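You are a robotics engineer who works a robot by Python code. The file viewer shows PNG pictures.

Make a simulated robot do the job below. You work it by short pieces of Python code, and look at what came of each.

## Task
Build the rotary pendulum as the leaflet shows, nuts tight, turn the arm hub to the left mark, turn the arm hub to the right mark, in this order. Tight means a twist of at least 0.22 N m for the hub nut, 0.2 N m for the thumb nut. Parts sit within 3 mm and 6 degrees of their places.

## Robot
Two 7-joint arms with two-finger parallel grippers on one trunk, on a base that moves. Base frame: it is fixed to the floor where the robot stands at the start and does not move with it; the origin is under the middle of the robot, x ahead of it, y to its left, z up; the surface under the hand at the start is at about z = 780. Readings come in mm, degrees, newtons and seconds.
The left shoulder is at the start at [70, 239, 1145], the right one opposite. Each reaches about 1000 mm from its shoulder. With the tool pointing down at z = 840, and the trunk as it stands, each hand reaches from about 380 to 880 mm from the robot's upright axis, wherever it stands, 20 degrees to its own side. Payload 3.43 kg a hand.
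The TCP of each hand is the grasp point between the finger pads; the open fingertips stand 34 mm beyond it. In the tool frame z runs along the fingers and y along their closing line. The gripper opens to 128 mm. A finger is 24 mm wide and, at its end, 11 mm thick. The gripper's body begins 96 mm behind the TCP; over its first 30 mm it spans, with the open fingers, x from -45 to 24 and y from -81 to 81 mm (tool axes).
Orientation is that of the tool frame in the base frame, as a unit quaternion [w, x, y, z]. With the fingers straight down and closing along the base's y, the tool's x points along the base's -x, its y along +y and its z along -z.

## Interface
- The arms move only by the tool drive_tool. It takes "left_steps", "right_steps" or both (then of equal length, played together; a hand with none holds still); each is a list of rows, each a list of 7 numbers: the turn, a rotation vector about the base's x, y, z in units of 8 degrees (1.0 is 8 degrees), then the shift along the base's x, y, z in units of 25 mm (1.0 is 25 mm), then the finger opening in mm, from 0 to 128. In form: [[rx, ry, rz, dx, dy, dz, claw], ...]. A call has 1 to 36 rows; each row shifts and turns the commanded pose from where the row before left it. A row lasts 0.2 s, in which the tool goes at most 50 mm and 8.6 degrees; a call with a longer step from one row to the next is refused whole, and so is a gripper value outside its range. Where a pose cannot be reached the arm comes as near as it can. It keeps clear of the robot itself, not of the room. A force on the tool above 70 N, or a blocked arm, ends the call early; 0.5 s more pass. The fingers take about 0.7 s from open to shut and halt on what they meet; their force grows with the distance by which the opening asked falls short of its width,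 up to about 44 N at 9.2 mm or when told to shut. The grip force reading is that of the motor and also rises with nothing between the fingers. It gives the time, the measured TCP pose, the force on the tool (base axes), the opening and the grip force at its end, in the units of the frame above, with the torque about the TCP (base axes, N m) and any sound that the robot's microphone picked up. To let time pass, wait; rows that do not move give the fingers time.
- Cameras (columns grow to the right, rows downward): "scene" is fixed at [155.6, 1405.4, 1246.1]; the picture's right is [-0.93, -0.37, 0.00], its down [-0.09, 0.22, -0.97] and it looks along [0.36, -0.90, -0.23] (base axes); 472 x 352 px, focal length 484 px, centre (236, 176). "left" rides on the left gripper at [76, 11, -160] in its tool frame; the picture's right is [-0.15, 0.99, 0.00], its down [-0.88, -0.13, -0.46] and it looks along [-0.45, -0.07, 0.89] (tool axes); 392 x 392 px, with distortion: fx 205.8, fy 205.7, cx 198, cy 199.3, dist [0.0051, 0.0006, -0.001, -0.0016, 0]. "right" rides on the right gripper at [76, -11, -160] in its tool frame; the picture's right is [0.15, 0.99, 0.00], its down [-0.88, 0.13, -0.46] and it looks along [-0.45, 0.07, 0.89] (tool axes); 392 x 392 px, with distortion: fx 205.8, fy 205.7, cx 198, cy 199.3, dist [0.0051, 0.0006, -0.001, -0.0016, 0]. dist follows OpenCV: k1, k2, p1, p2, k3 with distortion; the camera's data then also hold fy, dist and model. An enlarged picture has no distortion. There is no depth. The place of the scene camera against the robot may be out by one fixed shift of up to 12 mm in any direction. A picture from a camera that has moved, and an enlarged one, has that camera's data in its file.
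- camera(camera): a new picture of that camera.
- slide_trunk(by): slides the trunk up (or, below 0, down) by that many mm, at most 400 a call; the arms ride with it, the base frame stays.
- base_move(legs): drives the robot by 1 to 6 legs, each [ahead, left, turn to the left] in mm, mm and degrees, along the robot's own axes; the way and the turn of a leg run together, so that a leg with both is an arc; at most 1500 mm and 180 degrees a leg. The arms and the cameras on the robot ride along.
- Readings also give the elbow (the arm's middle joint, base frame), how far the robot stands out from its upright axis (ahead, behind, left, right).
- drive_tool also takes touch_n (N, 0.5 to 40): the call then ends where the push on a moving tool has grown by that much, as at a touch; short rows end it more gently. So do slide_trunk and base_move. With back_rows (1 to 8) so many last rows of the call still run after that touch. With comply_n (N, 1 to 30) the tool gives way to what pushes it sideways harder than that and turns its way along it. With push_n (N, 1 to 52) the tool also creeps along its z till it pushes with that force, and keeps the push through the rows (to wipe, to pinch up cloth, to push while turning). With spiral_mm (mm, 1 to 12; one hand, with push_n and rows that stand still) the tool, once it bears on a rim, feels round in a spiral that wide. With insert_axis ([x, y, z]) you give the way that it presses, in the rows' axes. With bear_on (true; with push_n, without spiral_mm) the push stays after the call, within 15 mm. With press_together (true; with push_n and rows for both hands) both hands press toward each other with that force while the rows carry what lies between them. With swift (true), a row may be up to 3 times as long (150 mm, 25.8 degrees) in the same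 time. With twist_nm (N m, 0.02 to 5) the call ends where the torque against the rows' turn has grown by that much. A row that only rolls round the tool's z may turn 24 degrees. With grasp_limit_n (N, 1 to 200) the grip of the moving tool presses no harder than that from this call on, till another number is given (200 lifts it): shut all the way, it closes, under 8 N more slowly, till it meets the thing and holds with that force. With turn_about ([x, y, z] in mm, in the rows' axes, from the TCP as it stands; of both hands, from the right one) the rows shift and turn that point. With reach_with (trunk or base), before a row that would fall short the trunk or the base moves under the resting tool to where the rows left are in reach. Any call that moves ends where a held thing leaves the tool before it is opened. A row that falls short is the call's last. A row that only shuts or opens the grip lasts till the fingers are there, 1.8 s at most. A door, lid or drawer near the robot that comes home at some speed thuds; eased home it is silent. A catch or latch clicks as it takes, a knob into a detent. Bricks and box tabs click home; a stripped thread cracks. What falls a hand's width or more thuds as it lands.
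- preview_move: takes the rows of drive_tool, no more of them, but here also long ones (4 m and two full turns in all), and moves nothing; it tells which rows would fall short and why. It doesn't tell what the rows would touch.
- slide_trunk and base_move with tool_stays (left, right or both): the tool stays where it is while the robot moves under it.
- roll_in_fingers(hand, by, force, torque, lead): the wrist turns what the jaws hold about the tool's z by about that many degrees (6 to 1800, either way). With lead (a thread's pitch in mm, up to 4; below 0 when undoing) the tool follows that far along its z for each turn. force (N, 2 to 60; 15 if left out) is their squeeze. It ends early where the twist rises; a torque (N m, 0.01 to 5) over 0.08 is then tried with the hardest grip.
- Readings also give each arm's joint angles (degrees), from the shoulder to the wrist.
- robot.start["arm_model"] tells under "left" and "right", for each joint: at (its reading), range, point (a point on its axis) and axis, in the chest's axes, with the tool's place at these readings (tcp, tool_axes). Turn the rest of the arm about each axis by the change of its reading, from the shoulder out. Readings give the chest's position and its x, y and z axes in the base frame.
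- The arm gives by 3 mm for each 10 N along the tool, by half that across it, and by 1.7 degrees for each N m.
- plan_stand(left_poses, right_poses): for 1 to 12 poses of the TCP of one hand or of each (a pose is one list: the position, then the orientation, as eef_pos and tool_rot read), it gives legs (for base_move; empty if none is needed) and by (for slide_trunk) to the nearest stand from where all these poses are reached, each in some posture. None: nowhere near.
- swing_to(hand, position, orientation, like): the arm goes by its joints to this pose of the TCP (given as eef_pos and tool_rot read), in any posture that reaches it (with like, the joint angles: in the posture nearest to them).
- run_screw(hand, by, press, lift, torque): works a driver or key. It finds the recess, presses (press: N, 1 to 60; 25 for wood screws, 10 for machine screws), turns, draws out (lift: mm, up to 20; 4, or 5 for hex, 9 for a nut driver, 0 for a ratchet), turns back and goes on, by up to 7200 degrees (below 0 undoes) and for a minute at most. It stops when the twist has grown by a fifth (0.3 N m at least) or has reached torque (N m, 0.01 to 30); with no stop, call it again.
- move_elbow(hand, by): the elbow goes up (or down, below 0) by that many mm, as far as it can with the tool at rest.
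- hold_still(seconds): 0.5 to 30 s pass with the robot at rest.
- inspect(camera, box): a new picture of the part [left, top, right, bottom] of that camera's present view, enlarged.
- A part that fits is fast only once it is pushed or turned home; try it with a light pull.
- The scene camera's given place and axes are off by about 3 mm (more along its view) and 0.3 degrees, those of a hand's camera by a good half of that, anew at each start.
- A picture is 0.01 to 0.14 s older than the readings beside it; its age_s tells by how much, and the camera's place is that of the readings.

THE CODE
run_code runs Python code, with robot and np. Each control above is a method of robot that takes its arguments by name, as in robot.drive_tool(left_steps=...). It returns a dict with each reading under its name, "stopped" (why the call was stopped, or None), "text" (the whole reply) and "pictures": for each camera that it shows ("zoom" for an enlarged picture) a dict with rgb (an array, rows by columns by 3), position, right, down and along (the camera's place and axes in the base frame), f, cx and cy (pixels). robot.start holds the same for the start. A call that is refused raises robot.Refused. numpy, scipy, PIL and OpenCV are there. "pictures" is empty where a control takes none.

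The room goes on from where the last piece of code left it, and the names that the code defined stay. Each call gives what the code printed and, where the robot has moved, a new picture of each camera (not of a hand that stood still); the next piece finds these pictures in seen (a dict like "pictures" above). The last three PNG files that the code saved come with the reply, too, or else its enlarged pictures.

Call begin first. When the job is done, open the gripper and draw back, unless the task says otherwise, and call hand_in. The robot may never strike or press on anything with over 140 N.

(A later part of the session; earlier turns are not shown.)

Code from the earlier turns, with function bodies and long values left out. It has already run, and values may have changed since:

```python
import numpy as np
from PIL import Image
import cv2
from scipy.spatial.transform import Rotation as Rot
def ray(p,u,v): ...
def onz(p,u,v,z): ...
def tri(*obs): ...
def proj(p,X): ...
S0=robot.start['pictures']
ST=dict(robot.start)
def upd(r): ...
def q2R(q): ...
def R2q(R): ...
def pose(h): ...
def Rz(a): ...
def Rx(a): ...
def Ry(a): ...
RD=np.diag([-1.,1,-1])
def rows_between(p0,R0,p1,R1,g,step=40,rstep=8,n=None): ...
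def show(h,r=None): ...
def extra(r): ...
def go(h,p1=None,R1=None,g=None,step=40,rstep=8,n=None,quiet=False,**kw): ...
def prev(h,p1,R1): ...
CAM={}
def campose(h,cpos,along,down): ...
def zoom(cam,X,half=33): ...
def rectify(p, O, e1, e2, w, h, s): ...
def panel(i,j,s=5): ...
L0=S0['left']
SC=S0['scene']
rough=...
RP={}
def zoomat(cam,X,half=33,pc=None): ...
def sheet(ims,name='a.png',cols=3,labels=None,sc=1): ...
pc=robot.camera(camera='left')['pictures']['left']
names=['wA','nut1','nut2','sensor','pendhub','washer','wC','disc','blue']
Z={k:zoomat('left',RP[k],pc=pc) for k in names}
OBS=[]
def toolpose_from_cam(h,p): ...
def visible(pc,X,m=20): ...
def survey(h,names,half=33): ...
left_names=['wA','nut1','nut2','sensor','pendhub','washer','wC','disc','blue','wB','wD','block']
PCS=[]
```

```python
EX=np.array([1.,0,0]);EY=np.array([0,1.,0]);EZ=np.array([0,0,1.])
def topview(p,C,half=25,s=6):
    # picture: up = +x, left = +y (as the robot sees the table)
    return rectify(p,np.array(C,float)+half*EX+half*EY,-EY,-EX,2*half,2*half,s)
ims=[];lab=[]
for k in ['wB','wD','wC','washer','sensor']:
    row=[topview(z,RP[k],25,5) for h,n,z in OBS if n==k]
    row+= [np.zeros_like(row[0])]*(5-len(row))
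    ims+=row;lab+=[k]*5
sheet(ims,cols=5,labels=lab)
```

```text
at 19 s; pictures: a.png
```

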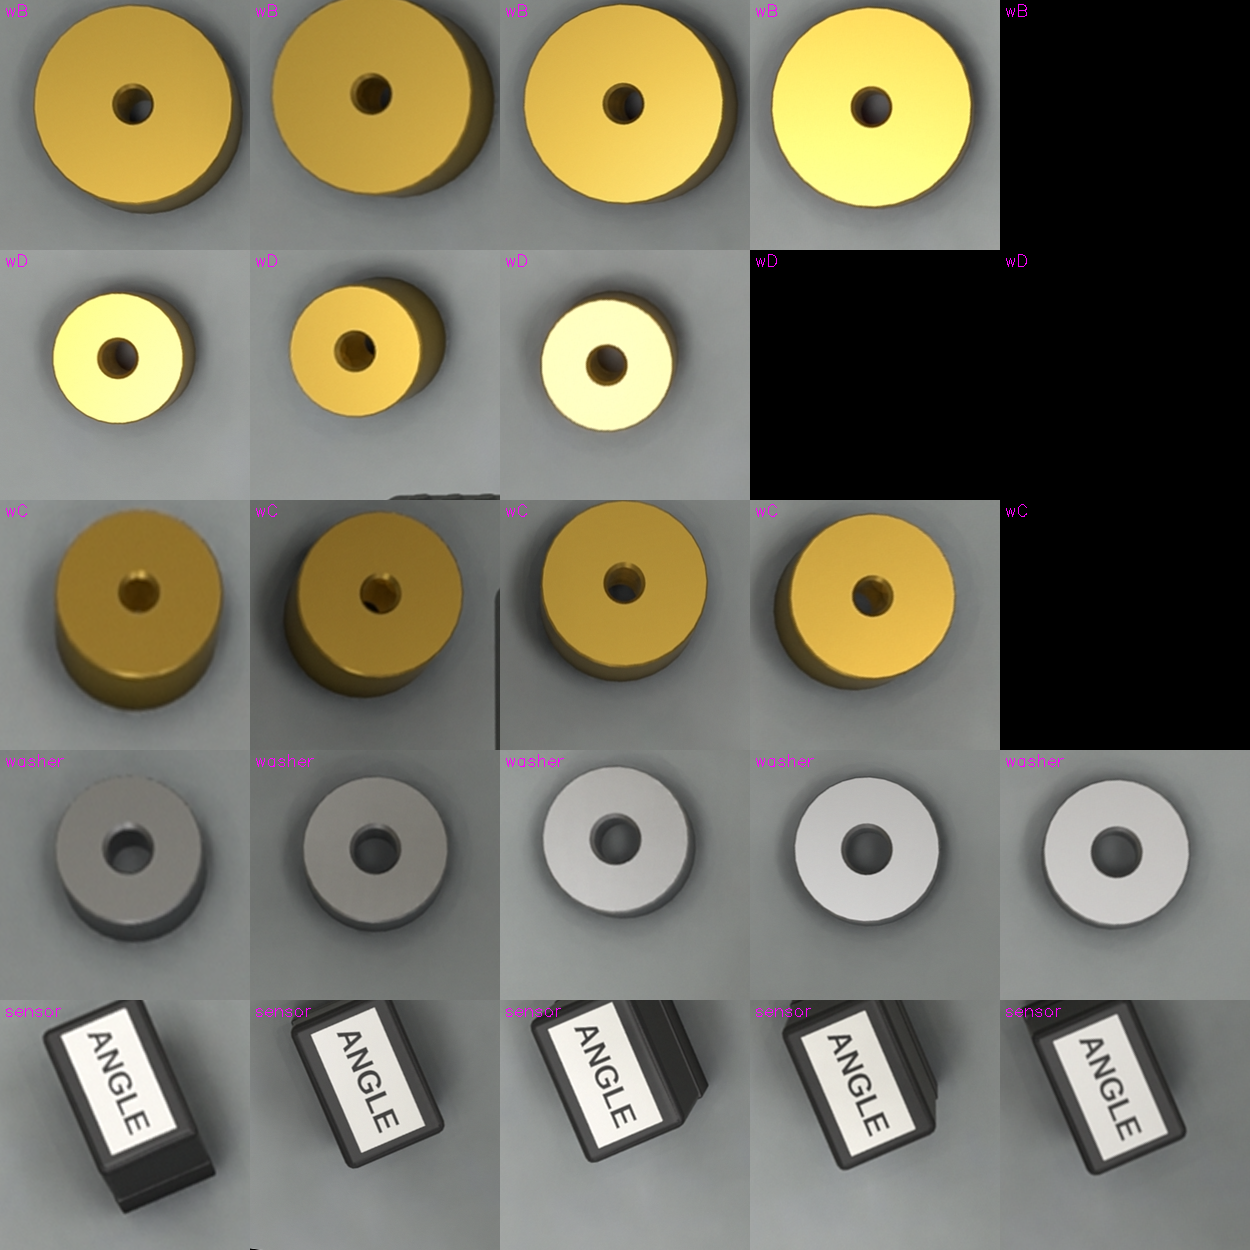

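```python
from scipy.ndimage import map_coordinates,gaussian_filter
from scipy.optimize import least_squares,minimize
def circfit_img(im,radii,s,c0=None,search=8,rtol=0.06,arc=None):
    f=np.sqrt(im.astype(float)+4)
    gx=np.stack([gaussian_filter(f[...,c],1.5,order=(0,1)) for c in range(3)],-1)
    gy=np.stack([gaussian_filter(f[...,c],1.5,order=(1,0)) for c in range(3)],-1)
    th=np.linspace(0,2*np.pi,120,endpoint=False) if arc is None else np.radians(np.linspace(arc[0],arc[1],90))
    cs,sn=np.cos(th),np.sin(th)
    if c0 is None:c0=np.array([im.shape[1]/2,im.shape[0]/2])
    def score(c,rs):
        t=0
        for r in rs:
            x=c[0]+r*cs;y=c[1]+r*sn
            g=np.sqrt(sum((map_coordinates(gx[...,k],[y,x],order=1)*cs+map_coordinates(gy[...,k],[y,x],order=1)*sn)**2 for k in range(3)))
            t+=np.sqrt(g).mean()
        return t
    G=np.sqrt(np.sqrt((gx**2+gy**2).sum(-1)))
    K=int(max(radii)*s+3);ker=np.zeros((2*K+1,2*K+1),'f4')
    for r in radii:
        k1=np.zeros_like(ker)
        np.add.at(k1,(np.round(K+r*s*sn).astype(int),np.round(K+r*s*cs).astype(int)),1);ker+=k1/k1.sum()
    H=cv2.filter2D(G.astype('f4'),-1,ker,borderType=cv2.BORDER_CONSTANT)
    yy,xx=np.mgrid[:H.shape[0],:H.shape[1]]
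    H[(xx-c0[0])**2+(yy-c0[1])**2>(search*s)**2]=0
    y,x=np.unravel_index(H.argmax(),H.shape)
    x0=np.array([x,y]+[r*s for r in radii],float)
    def obj(v):
        pen=sum(max(0,abs(v[2+i]-radii[i]*s)-max(rtol*radii[i]*s,0.3*s))**2 for i in range(len(radii)))
        return -score(v[:2],v[2:])+0.1*pen
    res=minimize(obj,x0,method='Nelder-Mead',options=dict(initial_simplex=np.vstack([x0,x0+np.eye(len(x0))*1.0]),xatol=0.02,fatol=1e-5))
    return res.x[:2],res.x[2:]/s,-res.fun
def circ(p,C,radii,search=8,s=8,e1=-EY,e2=-EX,arc=None,rtol=0.06):
    half=max(radii)+search+2
    O=np.array(C,float)-half*e1-half*e2
    im=rectify(p,O,e1,e2,2*half,2*half,s)
    c,rs,sc=circfit_img(im,radii,s,search=search,arc=arc,rtol=rtol)
    X=O+c[0]/s*e1+c[1]/s*e2
    im=im.copy()
    for r in rs:
        for t in np.linspace(0,2*np.pi,36,endpoint=False):
            cv2.circle(im,(int(round(c[0]+r*s*np.cos(t))),int(round(c[1]+r*s*np.sin(t)))),1,(255,0,255),-1)
    return X,rs,im
RAD={'wB':[4.1,19.9],'wD':[4.1,13.0],'wC':[4.1,16.4],'washer':[5.1,14.4]}
PT=[];ims=[]
for h,n,z in OBS:
    if n in RAD:
        X,rs,im=circ(z,RP[n],RAD[n],search=10);PT.append((h,n,z,proj(z,X)));ims.append(cv2.resize(im,(250,250)));print(n,X,rs)
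    if n=='sensor':
        s=8;half=35;im=topview(z,RP[n],half,s);g=im.mean(-1)
        m=(g>0.85*np.percentile(g,99)).astype('u1');cn,_=cv2.findContours(m,cv2.RETR_EXTERNAL,cv2.CHAIN_APPROX_NONE)
        c=max(cn,key=cv2.contourArea);rc=cv2.minAreaRect(c);print(rc)
        X=RP[n]+(half-rc[0][0]/s)*EY+(half-rc[0][1]/s)*EX;PT.append((h,n,z,proj(z,X)))
sheet(ims,cols=6)
DC={'left':np.zeros(6),'right':np.zeros(6)}
def corr(p,d):
    q=dict(p);Rc=np.array([p['right'],p['down'],p['along']]).T
    q['position']=p['position']+Rc@d[:3];R2=Rc@Rot.from_rotvec(d[3:],degrees=True).as_matrix()
    q['right'],q['down'],q['along']=R2.T;return q
def bundle(PT,fixed={},verbose=True):
    ns=sorted({n for h,n,z,uv in PT})
    def res(v):
        d={'left':v[:6],'right':v[6:12]};out=[]
        for h,n,z,uv in PT:
            X=v[12+3*ns.index(n):15+3*ns.index(n)];q=corr(z,d[h])
            out+=list((proj(q,X)-uv)/z['f']*((X-q['position'])@q['along'])/0.2)
        for h in d: out+=list(d[h][:3]/2)+list(d[h][3:]/0.2)
        return np.array(out)
    v0=np.concatenate([np.zeros(12)]+[RP[n] for n in ns])
    s=least_squares(res,v0,loss='soft_l1')
    cov=np.linalg.inv(s.jac.T@s.jac);sd=np.sqrt(np.diag(cov))
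    e=res(s.x)[:2*len(PT)].reshape(-1,2)*0.2
    if verbose:
        print('left',s.x[:6],sd[:6]);print('right',s.x[6:12],sd[6:12]);print('rms',np.sqrt((e**2).mean()),'max',np.abs(e).max())
        for i,n in enumerate(ns):print(n,s.x[12+3*i:15+3*i],sd[12+3*i:15+3*i])
    return {'left':s.x[:6],'right':s.x[6:12]},{n:s.x[12+3*i:15+3*i] for i,n in enumerate(ns)},e
d,XX,e=bundle(PT)
for (h,n,z,uv),ee in zip(PT,e):print(n,z['position'],ee)
```

```text
((269.1681823730469, 209.7940673828125), (206.2425537109375, 111.06231689453125), 66.88579559326172)
washer [719.36 498.64 793.61] [ 5.09 14.54]
wC [756.92 407.6  798.47] [ 4.12 16.44]
((267.92242431640625, 207.31900024414062), (204.8380584716797, 109.90348815917969), 66.80140686035156)
washer [719.5  499.29 793.61] [ 5.11 14.35]
wC [756.61 409.29 798.47] [ 4.11 16.26]
wB [695.53 572.34 797.94] [ 4.12 19.66]
wD [603.82 576.69 796.83] [ 4.13 12.89]
((247.8224334716797, 199.5697021484375), (205.91729736328125, 110.58001708984375), 66.88579559326172)
washer [721.46 501.29 793.61] [ 5.15 14.44]
wC [758.65 410.52 798.47] [ 4.18 16.36]
wB [697.58 574.7  797.94] [ 4.11 19.78]
wD [605.22 579.27 796.83] [ 4.12 12.94]
((252.4569091796875, 212.7327880859375), (204.96939086914062, 110.03480529785156), 66.80140686035156)
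washer [719.43 501.   793.61] [ 5.13 14.35]
wB [695.63 574.26 797.94] [ 4.14 19.76]
((255.85546875, 219.06178283691406), (205.99517822265625, 110.18894958496094), 66.86053466796875)
washer [718.83 501.05 793.61] [ 5.12 14.42]
wC [756.05 410.85 798.47] [ 4.11 16.3 ]
wB [694.96 574.66 797.94] [ 4.12 19.8 ]
wD [602.44 578.91 796.83] [ 4.12 13.02]
left [ 1.52 -0.7  -0.46 -0.05  0.03 -0.22] [0.57 1.06 1.89 0.11 0.08 0.14]
right [ 0.  0.  0. -0.  0.  0.] [2.  2.  2.  0.2 0.2 0.2]
rms 0.3919893339363033 max 1.533265941459122
sensor [592.62 493.91 815.33] [0.22 0.18 2.29]
wB [696.13 575.04 793.38] [0.35 0.46 2.8 ]
wC [758.3  410.03 795.93] [0.51 0.52 2.65]
wD [603.39 578.42 797.06] [0.34 0.45 2.53]
washer [720.27 500.86 791.22] [0.35 0.24 2.59]
sensor [ 462.2  428.7 1240.4] [-0.24  0.24]
washer [ 462.2  428.7 1240.4] [-0.07  0.03]
wC [ 462.2  428.7 1240.4] [ 0.48 -0.29]
sensor [ 624.2  501.6 1088.6] [ 0.04 -0.04]
washer [ 624.2  501.6 1088.6] [0.1  0.34]
wC [ 624.2  501.6 1088.6] [0.07 0.42]
wB [ 624.2  501.6 1088.6] [0.13 0.15]
wD [ 624.2  501.6 1088.6] [0.69 0.18]
sensor [ 660.5  435.  1090.6] [-0.1  -0.82]
washer [ 660.5  435.  1090.6] [ 0.13 -0.85]
wC [ 660.5  435.  1090.6] [ 0.12 -0.26]
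wB [ 660.5  435.  1090.6] [ 0.08 -1.53]
wD [ 660.5  435.  1090.6] [ 0.15 -0.17]
sensor [ 675.8  479.5 1089.2] [-0.68  0.1 ]
washer [ 675.8  479.5 1089.2] [-0.71 -0.03]
wB [ 675.8  479.5 1089.2] [-0.36 -0.07]
sensor [ 668.7  531.7 1158.1] [-0.26 -0.03]
washer [ 668.7  531.7 1158.1] [-0.12  0.08]
wC [ 668.7  531.7 1158.1] [0.13 0.06]
wB [ 668.7  531.7 1158.1] [-0.07  0.17]
wD [ 668.7  531.7 1158.1] [0.02 0.06]
at 19 s; pictures: a.png
```

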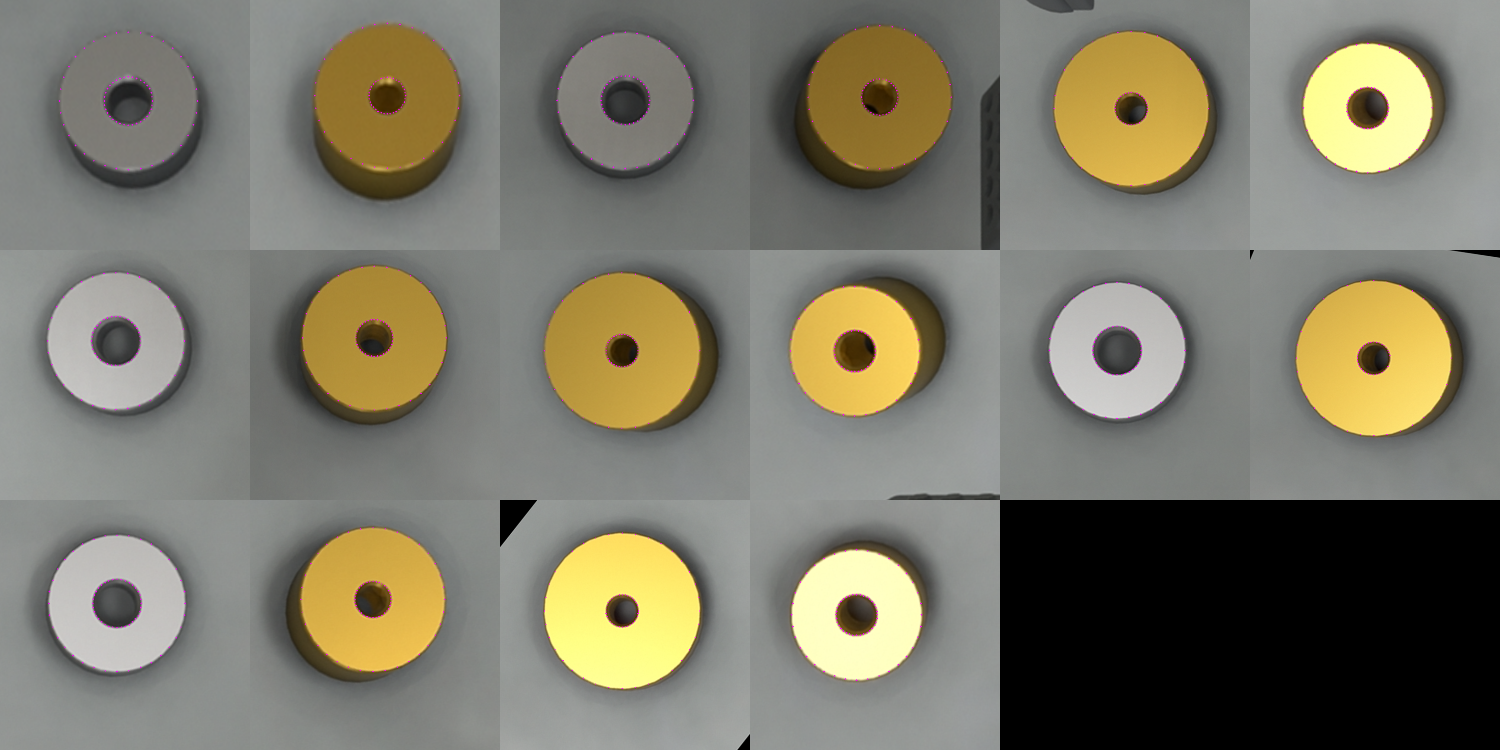

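```python
def meas(h,n,C=None,rad=None,search=5):
    z=zoomat(h,RP[n] if C is None else C)
    X,rs,im=circ(z,RP[n] if C is None else C,rad or RAD[n],search=search)
    return z,X
for n in XX: RP[n]=XX[n].copy()
for i in range(7):
    if i in(1,2): r=upd(robot.drive_tool(left_steps=[[0,0,0,0,0,0,128]]))
    elif i==3: r=upd(robot.hold_still(seconds=1))
    elif i>3: r=upd(robot.drive_tool(left_steps=[[0,0,0,0.4,0,0,128],[0,0,0,-0.4,0,0,128]]))
    z,X=meas('left','wB');z2,X2=meas('left','wC')
    c=(proj(z,X)-[z['cx'],z['cy']])/z['f']
    print(ST['time'],ST['left_eef_pos'],z['position'],z2['position'],np.round(z['along']*1000,1),'pix mrad',c*1000,'X',X[:2],X2[:2])
```

```text
19.1 [620.6, 470.6, 999.7] [ 668.7  531.7 1158.1] [ 668.7  531.7 1158.1] [-288.2 -356.2 -888.8] pix mrad [ -11.69 -704.68] X [695.32 575.19] [756.67 409.95]
19.3 [620.7, 470.6, 999.8] [ 668.9  531.7 1158.2] [ 668.9  531.7 1158.2] [-288.4 -356.1 -888.8] pix mrad [ -12.38 -704.42] X [695.4  575.19] [756.66 409.94]
19.6 [620.7, 470.6, 999.7] [ 669.   531.6 1158.1] [ 669.   531.6 1158.1] [-288.8 -355.7 -888.9] pix mrad [ -12.95 -704.29] X [695.42 575.17] [756.68 409.93]
20.6 [620.7, 470.5, 999.7] [ 669.   531.5 1158.1] [ 669.   531.5 1158.1] [-289.  -355.5 -888.9] pix mrad [ -13.17 -704.3 ] X [695.38 575.15] [756.65 409.89]
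21.7 [620.8, 468.9, 999.3] [ 670.3  530.6 1158.3] [ 670.3  530.6 1158.3] [-287.  -354.9 -889.8] pix mrad [ -15.61 -708.54] X [697.88 575.53] [758.87 410.21]
22.6 [621.1, 469.4, 999.4] [ 669.4  530.6 1157.4] [ 669.4  530.6 1157.4] [-288.  -355.8 -889.1] pix mrad [ -15.9  -705.82] X [695.65 574.88] [756.72 410.35]
23.7 [621.7, 471.2, 999.2] [ 668.9  531.7 1158.4] [ 668.9  531.7 1158.4] [-287.3 -354.9 -889.7] pix mrad [ -13.26 -704.77] X [696.09 575.72] [757.33 410.52]
at 24 s; pictures: scene, 128_zoom.png, 131_zoom.png, 133_zoom.png
```

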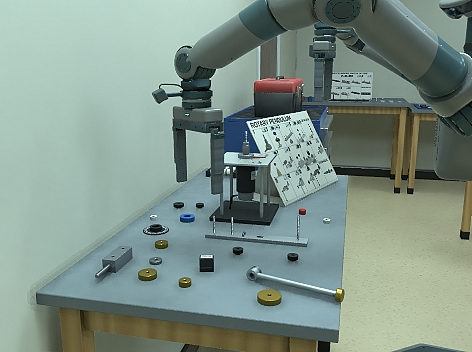

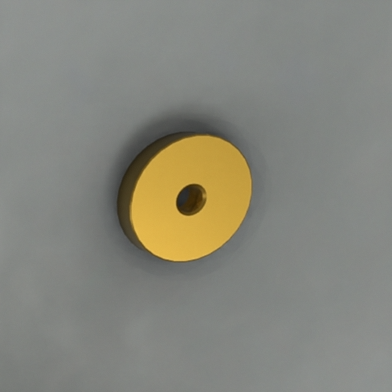

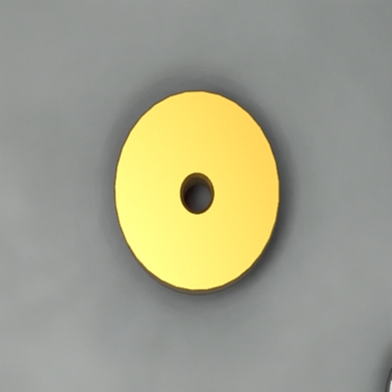

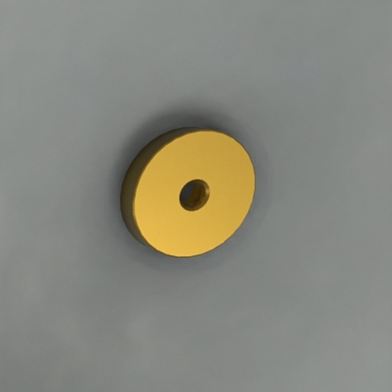

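```python
go('right',[440,-300,1180],RD)
RP['armS']=onz(PCS[0],20,120,800);RP['armQ']=onz(PCS[0],0,50,792)
print(RP['armS'],RP['armQ'])
RP['hub']=np.array([620,50,960.])
PCS=[]
for pos,yaw in(([660,400,1030],120),([720,330,1000],20)):
    go('left',pos,Rz(yaw)@RD)
    PCS.append(survey('left',['nut2','washer','wC','disc','blue','wB','sensor','collarB','nut3','nut4']))
go('left',[720,300,1110],RD)
go('left',[780,150,1110],Rz(-20)@RD)
PCS.append(survey('left',['wC','disc','blue','collarB','nut3','nut4']))
sheet(PCS,cols=3,sc=1.3)
```

```text
right t 25.3 pos [ 440.7 -300.9 1178.3] z [ 0.  0. -1.] y [-0.  1. -0.] F [0.4, 0.1, -0.2] T [0.0, 0.0, 0.02] w 128.1 gf 0.1 stop None
  >> right joints allow a turn about the tool's z of: [310.0, -60.0]
[619.77 266.66 800.  ] [544.9  278.62 792.  ]
left t 29.8 pos [ 659.9  399.2 1029.5] z [-0.01 -0.   -1.  ] y [-0.87 -0.5   0.01] F [-0.7, -0.2, 0.6] T [0.0, 0.01, 0.0] w 128.4 gf 0.1 stop None
  >> left joints allow a turn about the tool's z of: [140.0, -210.0]
saw ['washer', 'wC', 'disc', 'wB', 'sensor']
left t 33.0 pos [718.5 329.7 998.9] z [-0. -0. -1.] y [-0.34  0.94  0.  ] F [-0.2, -1.0, -0.7] T [0.01, 0.02, -0.03] w 128.4 gf 0.0 stop None
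  >> left joints allow a turn about the tool's z of: [40.0, -300.0]
saw ['nut2', 'wC', 'disc', 'sensor']
left t 34.2 pos [ 719.4  300.5 1110.3] z [ 0. -0. -1.] y [ 0.  1. -0.] F [-0.1, 0.0, -0.1] T [0.0, -0.02, -0.01] w 128.4 gf 0.1 stop None
  >> left joints allow a turn about the tool's z of: [0.0, 0.0]
left t 34.5 pos [ 719.7  300.5 1110.3] z [ 0. -0. -1.] y [ 0.  1. -0.] F [1.5, -0.7, 0.0] T [0.02, -0.02, -0.01] w 128.4 gf 0.0 stop None
  >> left hand out of reach, approached as far as the arm can: row 1 (row 1: joint 1, 2 at its end (1 is at the shoulder); short by 34.0 mm and 4.0 degrees) | left joints allow a turn about the tool's z of: [20.0, -320.0]
saw ['wC', 'disc', 'blue', 'collarB']
at 35 s; pictures: scene, right, left, a.png
```

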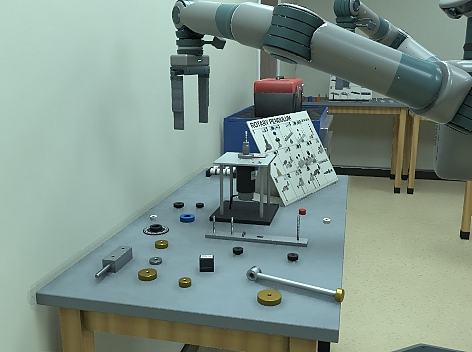

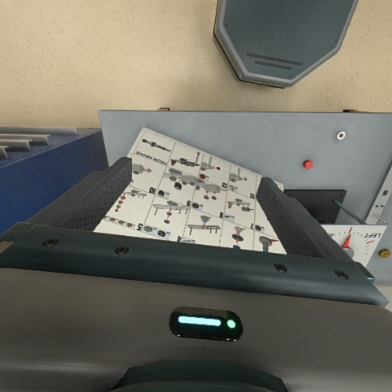

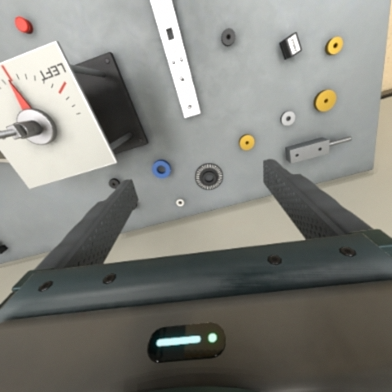

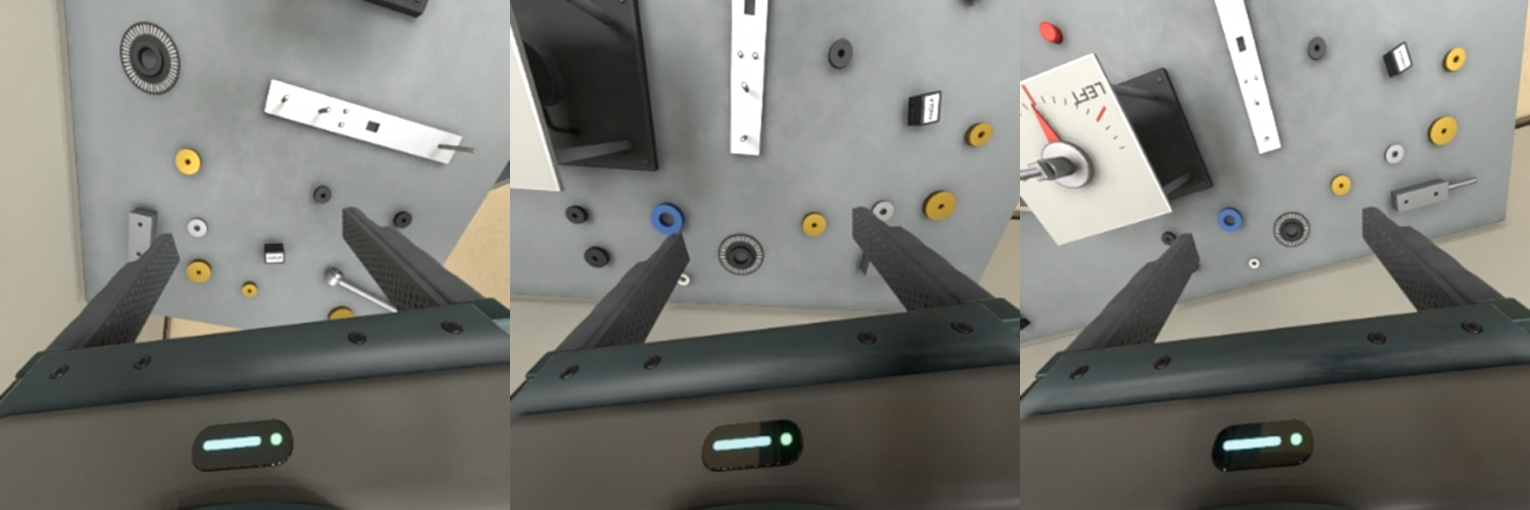

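```python
print(ST['text'])
AM=robot.start['arm_model']
def fk(h,q,chest=None,pts=False):
    m=AM[h];R=np.eye(3);t=np.zeros(3);P=[]
    for i in range(7):
        a=np.array(m['axis'][i]);a=a/np.linalg.norm(a);p=np.array(m['point'][i])
        P.append(R@p+t)
        Ri=cv2.Rodrigues(a*np.radians(q[i]-m['at'][i]))[0]
        t=R@(p-Ri@p)+t;R=R@Ri
    pos=R@np.array(m['tcp'])+t;Rt=R@np.array(m['tool_axes']).T
    if chest is None: chest=(np.array(ST['chest position']),np.array(ST['chest axes']).T)
    c,Rc=chest
    if pts: return c+Rc@pos,Rc@Rt,np.array([c+Rc@p for p in P])
    return c+Rc@pos,Rc@Rt
for h in('left','right'):
    print(fk(h,ST[h+'_joint angles'],pts=True),pose(h))
pc=PCS[2]
for uv in((371,170),(250,207),(150,228),(378,60),(30,255)):print(onz(pc,*uv,783))
pr=seen['right']
for uv in((99,110),(390,113),(210,80),(283,88),(240,85)):print(onz(pr,*uv,783),onz(pr,*uv,300))
```

```text
time: 34.5
left_eef_pos: [719.7, 300.5, 1110.3]
left_tool_rot: [0.002, 0.001, 1.0, -0.001]
left_wrist_force: [1.5, -0.7, 0.0]
left_torque: [0.02, -0.02, -0.01]
left_gripper_width: 128.4
left_finger_force: 0.0
left_joint angles: [-65.7, 146.3, 76.3, 66.6, -71.7, 97.5, -148.2]
left_elbow: [414.2, 448.6, 1292.0]
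left hand out of reach, approached as far as the arm can: row 1 (row 1: joint 1, 2 at its end (1 is at the shoulder); short by 34.0 mm and 4.0 degrees)
right_eef_pos: [440.3, -301.4, 1178.5]
right_tool_rot: [0.002, -0.002, 1.0, 0.0]
right_wrist_force: [0.6, 0.1, -0.6]
right_torque: [0.01, 0.02, 0.02]
right_gripper_width: 128.1
right_finger_force: 0.0
right_joint angles: [125.8, 56.7, -88.8, 117.8, -57.3, 107.2, -113.7]
right_elbow: [279.5, -578.4, 1298.2]
left joints allow a turn about the tool's z of: [20.0, -320.0]
trunk travel left (down, up): [-625.0, 315.0]
robot x, y, heading: [1.7, -1.2, -0.1]
stands out: [772.0, 299.0, 530.0, 651.0]
chest position: [4.2, -0.4, 1144.3]
chest axes: [[1.0, 0.0, -0.0041], [0.0, 1.0, 0.0004], [0.0041, -0.0004, 1.0]]
(array([ 715.5 ,  298.92, 1113.11]), array([[-1.  , -0.  ,  0.01],
       [-0.  ,  1.  , -0.  ],
       [-0.01, -0.  , -1.  ]]), array([[  70.8 ,  161.  , 1144.89],
       [  70.78,  237.2 , 1145.03],
       [ 168.32,  308.42, 1189.12],
       [ 415.06,  448.22, 1292.01],
       [ 520.84,  419.06, 1317.23],
       [ 713.42,  299.64, 1349.1 ],
       [ 713.93,  299.46, 1294.11]])) (array([ 719.7,  300.5, 1110.3]), array([[-1.,  0.,  0.],
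       [ 0.,  1., -0.],
       [-0., -0., -1.]]))
(array([ 435.83, -303.07, 1178.89]), array([[-1., -0.,  0.],
       [-0.,  1.,  0.],
       [-0.,  0., -1.]]), array([[  70.8 , -165.5 , 1144.26],
       [  70.8 , -241.7 , 1144.13],
       [ 128.1 , -349.19, 1185.13],
       [ 283.37, -582.12, 1297.26],
       [ 347.49, -503.68, 1346.37],
       [ 434.74, -303.46, 1414.8 ],
       [ 435.  , -303.4 , 1359.79]])) (array([ 440.3, -301.4, 1178.5]), array([[-1., -0.,  0.],
       [-0.,  1.,  0.],
       [-0., -0., -1.]]))
[874.09 709.38 783.  ]
[936.2  410.53 783.  ]
[964.35 124.74 783.  ]
[640.02 668.61 783.  ]
[1009.58 -265.5   783.  ]
[ 436.99 -548.96  783.  ] [ 501.26 -754.11  300.  ]
[335.89 167.02 783.  ] [312.23 584.63 300.  ]
[ 332.19 -289.15  783.  ] [ 305.3  -268.32  300.  ]
[ 322.44 -115.11  783.  ] [287.08  57.1  300.  ]
[ 331.58 -217.47  783.  ] [ 304.17 -134.3   300.  ]
at 35 s; pictures: none, as the robot has not moved
```

```python
def ik(h,pos,R,q0,chest=None,wq=0.02,elbow_z=None):
    lo,hi=np.array(AM[h]['range']).T;q0=np.clip(np.array(q0,float),lo+1,hi-1)
    def res(q):
        p,Rt,P=fk(h,q,chest,True)
        o=[p-pos,Rot.from_matrix(Rt@R.T).as_rotvec(degrees=True)*3,wq*(q-q0)]
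        if elbow_z is not None:o.append([0.2*(P[3][2]-elbow_z)])
        return np.concatenate(o)
    s=least_squares(res,q0,bounds=(lo,hi),max_nfev=60)
    return s.x,np.linalg.norm(s.fun[:6])
rng=np.random.default_rng(0)
def iks(h,pos,R,n=20,chest=None,elbow_z=None):
    lo,hi=np.array(AM[h]['range']).T;out=[]
    for i in range(n):
        q,e=ik(h,np.array(pos,float),R,lo+(hi-lo)*rng.random(7),chest,0.002,elbow_z)
        if e<1.5 and not any(np.abs(q-o).max()<15 for o in out): out.append(q)
    for q in out: print(q.round(0),'margin',round(min((q-lo).min(),(hi-q).min())),'elbow',fk(h,q,chest,True)[2][3].round(0))
    return out
iks('left',[650,300,1050],RD,elbow_z=1250);print()
iks('left',[450,550,1150],RD,elbow_z=1200);
```

```text
[ 109.   44.  -99.   88.  -76.   95. -136.] margin 20 elbow [ 387.  509. 1250.]
[109.  44. -99.  88. 104. -95.  44.] margin 20 elbow [ 387.  509. 1250.]
[-66. 137.  73.  88. 107. -90.  43.] margin 0 elbow [ 381.  506. 1273.]
at 35 s; pictures: none, as the robot has not moved
```

```python
go('left',[400,650,1150],RD)
q0=np.array(ST['left_joint angles']);print(q0,ST['left_elbow'])
sol=iks('left',[400,650,1150],RD,n=20)
for ez in (1050,1100,1150,1200,1250):
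    q1,e=ik('left',np.array([400,650,1150.]),RD,[100,70,-100,100,-60,95,-140],elbow_z=ez,wq=0.002);print(ez,q1.round(0),e,fk('left',q1,pts=True)[2][3])
    print(np.array([fk('left',q0+(q1-q0)*t)[0] for t in np.linspace(0,1,6)]).round(0).tolist())
```

```text
left t 37.9 pos [ 401.   650.9 1149.2] z [ 0. -0. -1.] y [ 0.  1. -0.] F [0.3, -0.1, -0.7] T [-0.02, 0.03, 0.01] w 128.4 gf 0.0 stop None
  >> left joints allow a turn about the tool's z of: [0.0, -360.0]
[   2.2   99.6   25.5   92.8  -77.6  116.2 -172.2] [96.0, 658.1, 1229.5]
[101.  12.  62.  93.  77. 115.  70.] margin 0 elbow [ 473.  355. 1237.]
[  2. 137. -24.  92. -41.  75. 164.] margin 8 elbow [  88.  538. 1452.]
[119.   6.  83.  93.  61.  92.  79.] margin 23 elbow [ 437.  315. 1357.]
[  11.  110.    4.   92.  111. -104.    4.] margin 11 elbow [  74.  640. 1296.]
[   2.  100.   24.   92.  103. -115.    7.] margin 0 elbow [  96.  657. 1237.]
[ 134.    6.   98.   92. -134.  -78.  -91.] margin 29 elbow [ 380.  316. 1433.]
1050 [   9.   97.   21.   95.  -80.  115. -172.] 12.766827687623476 [  90.63  661.86 1212.4 ]
[[398.0, 649.0, 1154.0], [398.0, 649.0, 1152.0], [398.0, 650.0, 1150.0], [398.0, 650.0, 1148.0], [399.0, 650.0, 1146.0], [400.0, 650.0, 1144.0]]
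1100 [   7.   98.   22.   94.  -79.  115. -172.] 9.324105870673304 [  92.06  660.67 1219.15]
[[398.0, 649.0, 1154.0], [398.0, 649.0, 1152.0], [398.0, 649.0, 1150.0], [399.0, 650.0, 1149.0], [399.0, 650.0, 1147.0], [400.0, 650.0, 1145.0]]
1150 [   5.   99.   23.   94.  -78.  115. -172.] 6.026561294757435 [  93.52  659.4  1225.64]
[[398.0, 649.0, 1154.0], [398.0, 649.0, 1152.0], [398.0, 649.0, 1151.0], [399.0, 649.0, 1150.0], [399.0, 649.0, 1148.0], [400.0, 650.0, 1147.0]]
1200 [   4.  100.   23.   93.  -78.  115. -172.] 2.979565780407607 [  95.01  658.06 1232.01]
[[398.0, 649.0, 1154.0], [398.0, 649.0, 1153.0], [399.0, 649.0, 1152.0], [399.0, 649.0, 1151.0], [399.0, 649.0, 1150.0], [400.0, 649.0, 1149.0]]
1250 [   4.  101.   21.   93.  -77.  114. -172.] 2.3976573012836506 [  94.07  655.9  1242.11]
[[398.0, 649.0, 1154.0], [398.0, 649.0, 1153.0], [399.0, 649.0, 1152.0], [399.0, 649.0, 1152.0], [400.0, 649.0, 1151.0], [400.0, 649.0, 1150.0]]
at 38 s; pictures: scene, left
```

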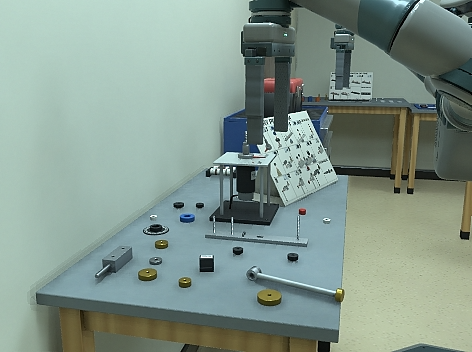

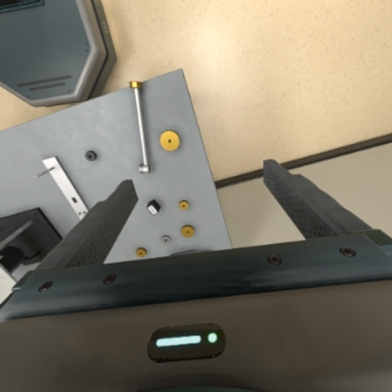

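```python
upd(robot.slide_trunk(by=100));show('left');show('right')
go('left',[430,600,1160],Rz(40)@RD)
q0=np.array(ST['left_joint angles']);print(q0,ST['left_elbow'])
for tp in ([430,600,1160],[470,520,1160],[500,450,1160]):
    q1,e=ik('left',np.array(tp,float),Rz(40)@RD,[90,75,-80,100,-70,95,-120],wq=0.02);print(tp,q1.round(0),e,fk('left',q1,pts=True)[2][3])
    print(np.array([fk('left',q0+(q1-q0)*t)[0] for t in np.linspace(0,1,6)]).round(0).tolist())
```

```text
left t 39.8 pos [ 400.8  652.8 1249.6] z [ 0. -0. -1.] y [ 0.  1. -0.] F [0.1, -0.4, -0.8] T [-0.03, 0.01, -0.01] w 128.4 gf 0.0 stop None
right t 39.8 pos [ 440.4 -298.6 1277.9] z [ 0. -0. -1.] y [-0.  1. -0.] F [0.0, 0.0, 0.1] T [-0.02, 0.01, -0.04] w 128.1 gf 0.1 stop None
left t 42.1 pos [ 429.6  598.4 1161.6] z [-0. -0. -1.] y [-0.64  0.77 -0.  ] F [0.2, 0.6, -0.1] T [0.02, 0.01, 0.01] w 128.4 gf 0.1 stop None
  >> left joints allow a turn about the tool's z of: [50.0, -330.0]
[   3.3  103.5    7.1  103.8  -74.1   96.5 -124.8] [97.3, 654.7, 1350.4]
[430, 600, 1160] [  98.   87.  -74.  103.  -84.  113. -122.] 0.0025225609122013514 [ 125.77  663.57 1262.68]
[[427.0, 596.0, 1164.0], [404.0, 616.0, 1156.0], [396.0, 622.0, 1144.0], [401.0, 618.0, 1137.0], [415.0, 608.0, 1142.0], [430.0, 600.0, 1160.0]]
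[470, 520, 1160] [  99.   79.  -77.  107.  -81.  111. -109.] 0.0034503556339815335 [ 183.91  651.35 1272.4 ]
[[427.0, 596.0, 1164.0], [408.0, 604.0, 1144.0], [409.0, 592.0, 1125.0], [426.0, 569.0, 1118.0], [449.0, 542.0, 1130.0], [470.0, 520.0, 1160.0]]
[500, 450, 1160] [ 101.   71.  -79.  109.  -79.  108. -100.] 0.00488844067961248 [ 237.83  631.67 1283.58]
[[427.0, 596.0, 1164.0], [412.0, 594.0, 1133.0], [422.0, 567.0, 1109.0], [448.0, 526.0, 1103.0], [477.0, 483.0, 1121.0], [500.0, 450.0, 1160.0]]
at 42 s; pictures: scene, right, left
```

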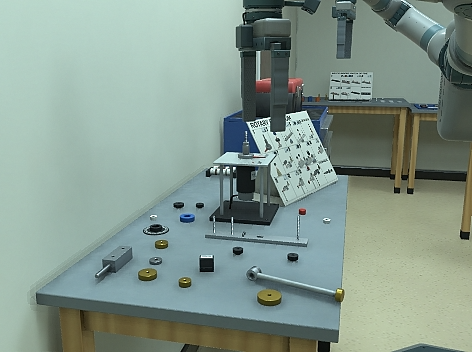

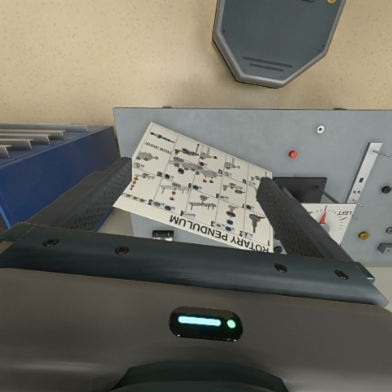

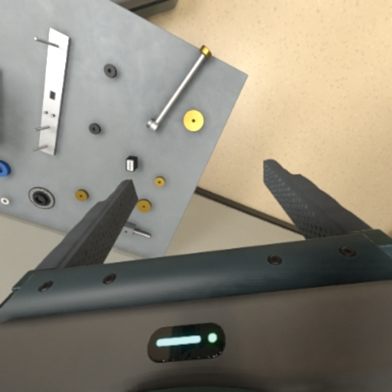

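```python
r=upd(robot.swing_to(hand='left',position=[500,450,1160],orientation=R2q(Rz(40)@RD),like=[101,71,-79,109,-79,108,-100]))
show('left');extra(r);print(ST['left_joint angles'])
go('left',[650,80,1110],Rz(8)@RD);print(ST['left_joint angles'])
pc=robot.camera(camera='left')['pictures']['left']
RP['hub']=np.array([655,62,1000.])
z=zoomat('left',RP['hub'],65,pc);zh1=z
zs1=zoomat('scene',[640,60,970],30)
sheet([z,zs1],sc=1.5)
```

```text
left t 47.4 pos [ 499.4  449.3 1159.7] z [-0.   -0.01 -1.  ] y [-0.64  0.77 -0.  ] F [-0.1, 0.4, 0.1] T [-0.03, -0.03, -0.01] w 128.4 gf 0.2 stop None
[105.2, 71.1, -84.2, 109.8, -78.1, 107.0, -99.4]
left t 50.6 pos [ 651.6   78.2 1110.8] z [ 0.  0. -1.] y [-0.14  0.99  0.  ] F [-0.1, 0.5, -0.1] T [-0.01, -0.01, 0.04] w 128.4 gf 0.1 stop None
  >> left joints allow a turn about the tool's z of: [60.0, -280.0]
[98.3, 21.9, -86.5, 86.4, -83.2, 96.8, -106.9]
at 51 s; pictures: scene, left, a.png
```

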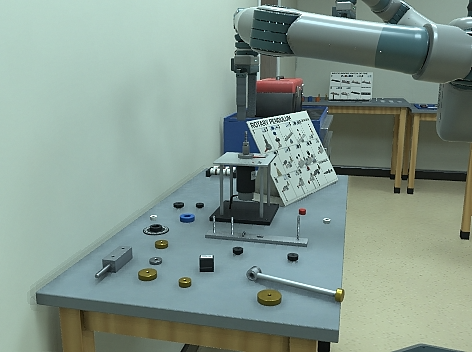

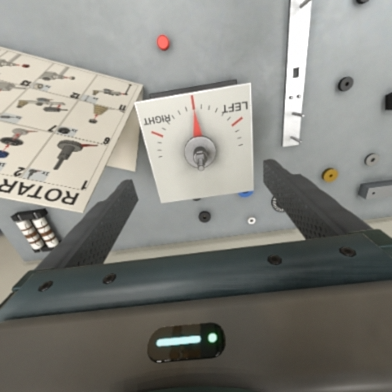

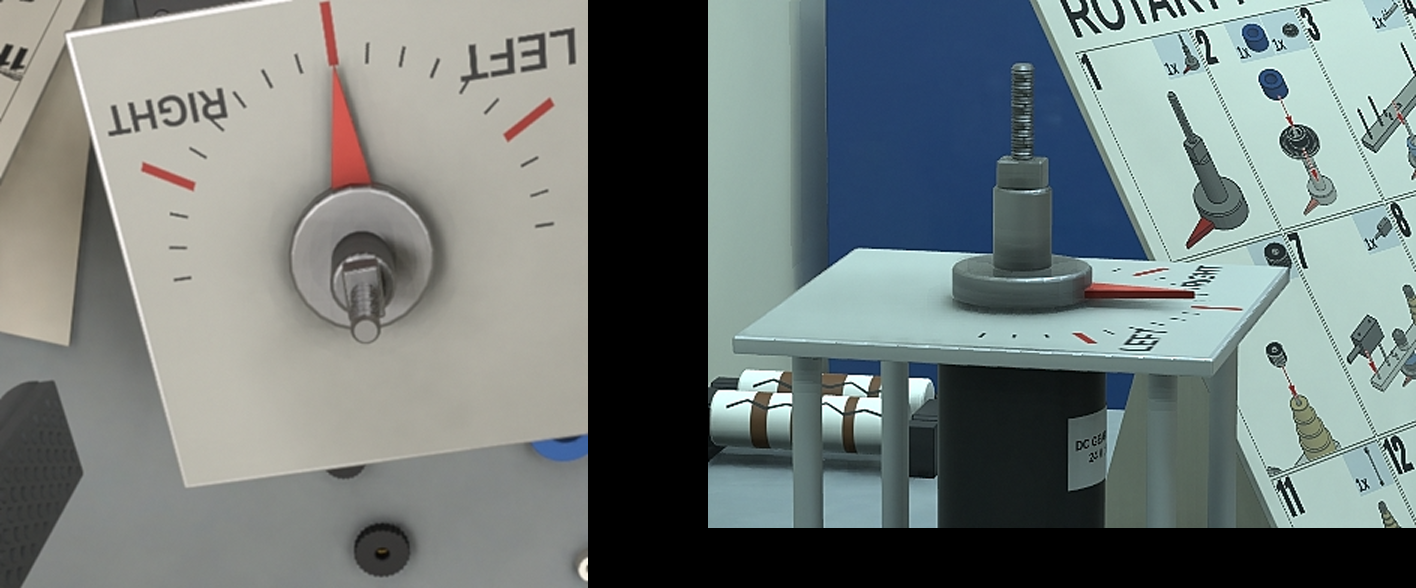

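```python
print(tri((zh1,366/1.5,329/1.5),(zs1,(1022-708)/1.5,65/1.5)))
print(tri((zh1,335/1.5,66/1.5),(zs1,(1195-708)/1.5,292/1.5)))
print(tri((zh1,67/1.5,35/1.5),(zs1,(1290-708)/1.5,268/1.5)))
print(tri((zh1,187/1.5,486/1.5),(zs1,(858-708)/1.5,249/1.5)))
```

```text
(array([ 649.31,   81.91, 1041.44]), [2.62, 2.62])
(array([591.55,  73.25, 965.76]), [4.05, 4.05])
(array([582.74,  -7.54, 959.57]), [4.21, 4.21])
(array([737.08,  16.01, 961.23]), [3.06, 3.06])
at 51 s; pictures: none, as the robot has not moved
```

```python
RP['stud']=np.array([649.3,81.9,1041.4]);RP['plate']=np.array([649.3,81.9,960.])
HV=[]
def settle(t=0.5): return upd(robot.hold_still(seconds=t))
for yaw in (8,68,128,188,248):
    go('left',[650,82,1110],Rz(yaw)@RD,quiet=True);settle()
    pc=robot.camera(camera='left')['pictures']['left']
    HV.append((pc,zoomat('left',[649,82,1020],33,pc),zoomat('left',RP['plate'],75,pc)))
    survey('left',['red','collarB','nut3','nut4','blue','disc','collarA'])
sheet([h[1] for h in HV]+[h[2] for h in HV],cols=5,sc=0.8)
```

```text
saw ['red', 'collarB', 'nut3', 'nut4', 'blue']
saw ['red', 'blue', 'collarA']
saw ['collarB', 'nut3', 'nut4']
saw ['red', 'nut4', 'blue', 'disc', 'collarA']
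saw ['red', 'nut3', 'nut4', 'blue']
at 63 s; pictures: scene, left, a.png
```

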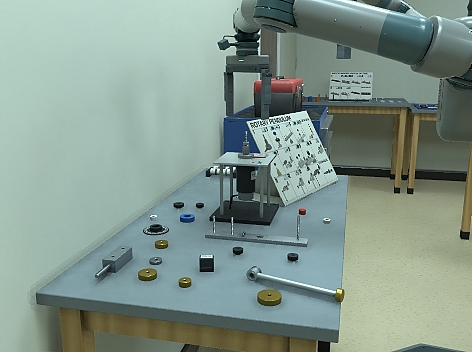

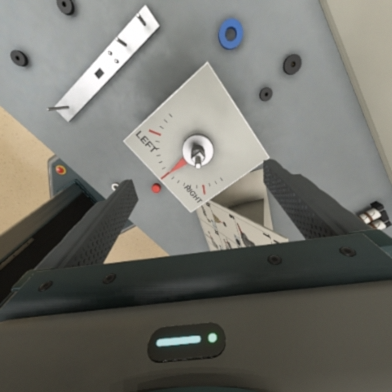

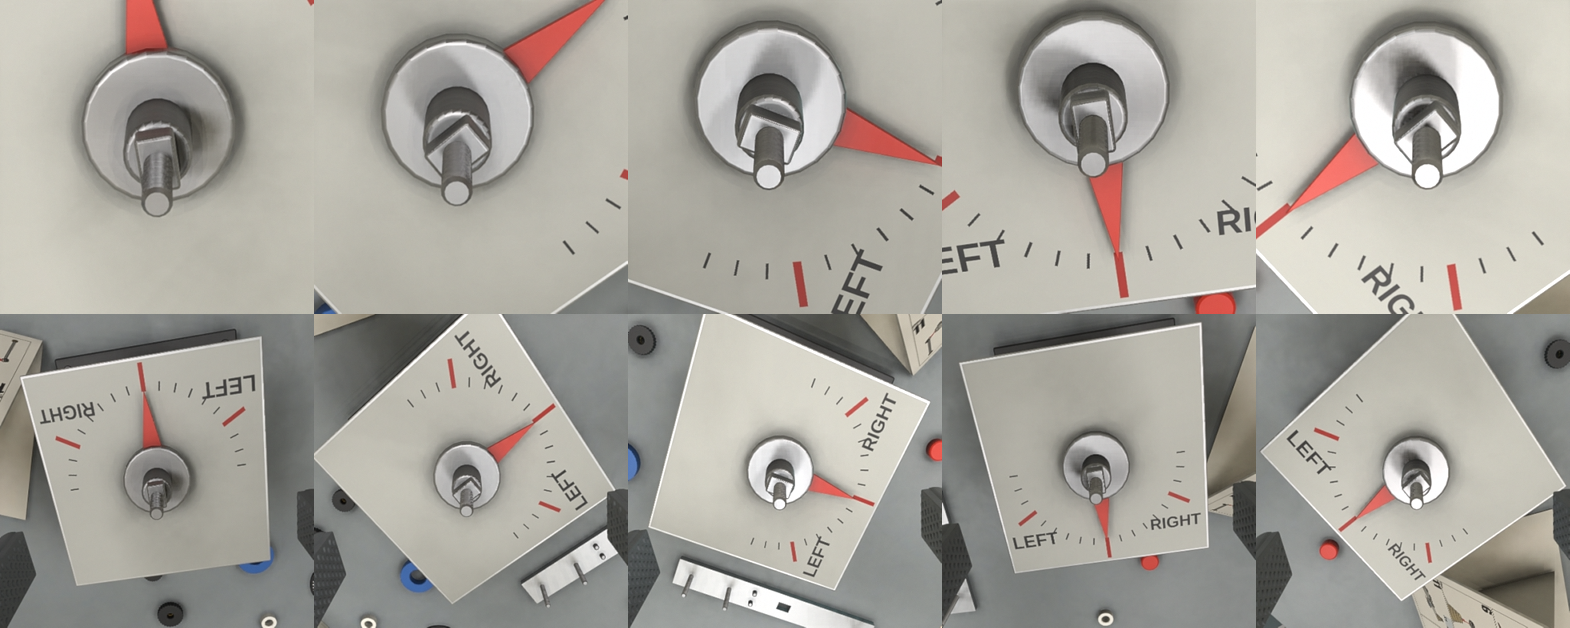

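```python
ims=[]
RP['flange']=np.array([651,80,972.])
RP['blue']=np.array([788,206,797.]);RP['disc']=np.array([826,319,797.])
for pc,z1_,z2_ in HV:
    X,rs,im=circ(z1_,RP['stud'],[3.0],search=7,s=12,rtol=0.15);print('stud',X,rs);ims.append(cv2.resize(im,(200,200)));PT.append(('left','stud',z1_,proj(z1_,X)))
for pc,z1_,z2_ in HV:
    X,rs,im=circ(z1_,RP['flange'],[20.5],search=7,rtol=0.05);print('fl',X,rs);ims.append(cv2.resize(im,(200,200)))
for pc,z1_,z2_ in HV:
    s=4;half=90;im=topview(z2_,RP['plate'],half,s);f=im.astype(int)
    m=((f[...,0]-f[...,1])>45).astype('u1');n,lb,stt,cen=cv2.connectedComponentsWithStats(m)
    for nm,ang in(('mL',8+180-60),('mR',8+180+60)):
        E=RP['plate']+62*np.array([np.cos(np.radians(ang)),np.sin(np.radians(ang)),0])
        XX_=[RP['plate']+(half-c[0]/s)*EY+(half-c[1]/s)*EX for c in cen]
        i=np.argmin([np.linalg.norm(x-E) if stt[j,4]>100 else 1e3 for j,x in enumerate(XX_)]);print(nm,XX_[i],stt[i,4]);RP[nm]=E
        PT.append(('left',nm,z2_,proj(z2_,XX_[i])))
    ims.append(cv2.resize(im,(200,200)))
sheet(ims,cols=5,sc=1.3)
ims=[];lab=[]
for k in ['blue','disc','red','collarA','collarB','nut3','nut4']:
    row=[topview(z,RP[k],40,2.5) for h,n,z in OBS if n==k][:6]
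    row+= [np.zeros_like(row[0])]*(6-len(row));ims+=row;lab+=[k]*6
sheet(ims,'b.png',cols=6,labels=lab)
```

```text
stud [ 653.83   82.22 1041.4 ] [2.94]
stud [ 652.52   82.09 1041.4 ] [2.95]
stud [ 653.13   82.08 1041.4 ] [2.98]
stud [ 653.81   83.22 1041.4 ] [2.96]
stud [ 652.73   81.55 1041.4 ] [3.02]
fl [651.54  81.46 972.  ] [20.62]
fl [650.86  81.14 972.  ] [20.89]
fl [653.42  81.09 972.  ] [21.53]
fl [655.38  81.74 972.  ] [20.4]
fl [653.19  80.93 972.  ] [21.54]
mL [612.79 134.16 960.  ] 772
mR [629.24  19.99 960.  ] 803
mL [611.98 134.31 960.  ] 802
mR [628.15  20.4  960.  ] 820
mL [612.45 135.03 960.  ] 825
mR [628.61  20.81 960.  ] 871
mL [612.33 136.17 960.  ] 748
mR [628.77  21.9  960.  ] 786
mL [610.94 134.2  960.  ] 854
mR [627.41  19.76 960.  ] 832
at 63 s; pictures: a.png, b.png
```

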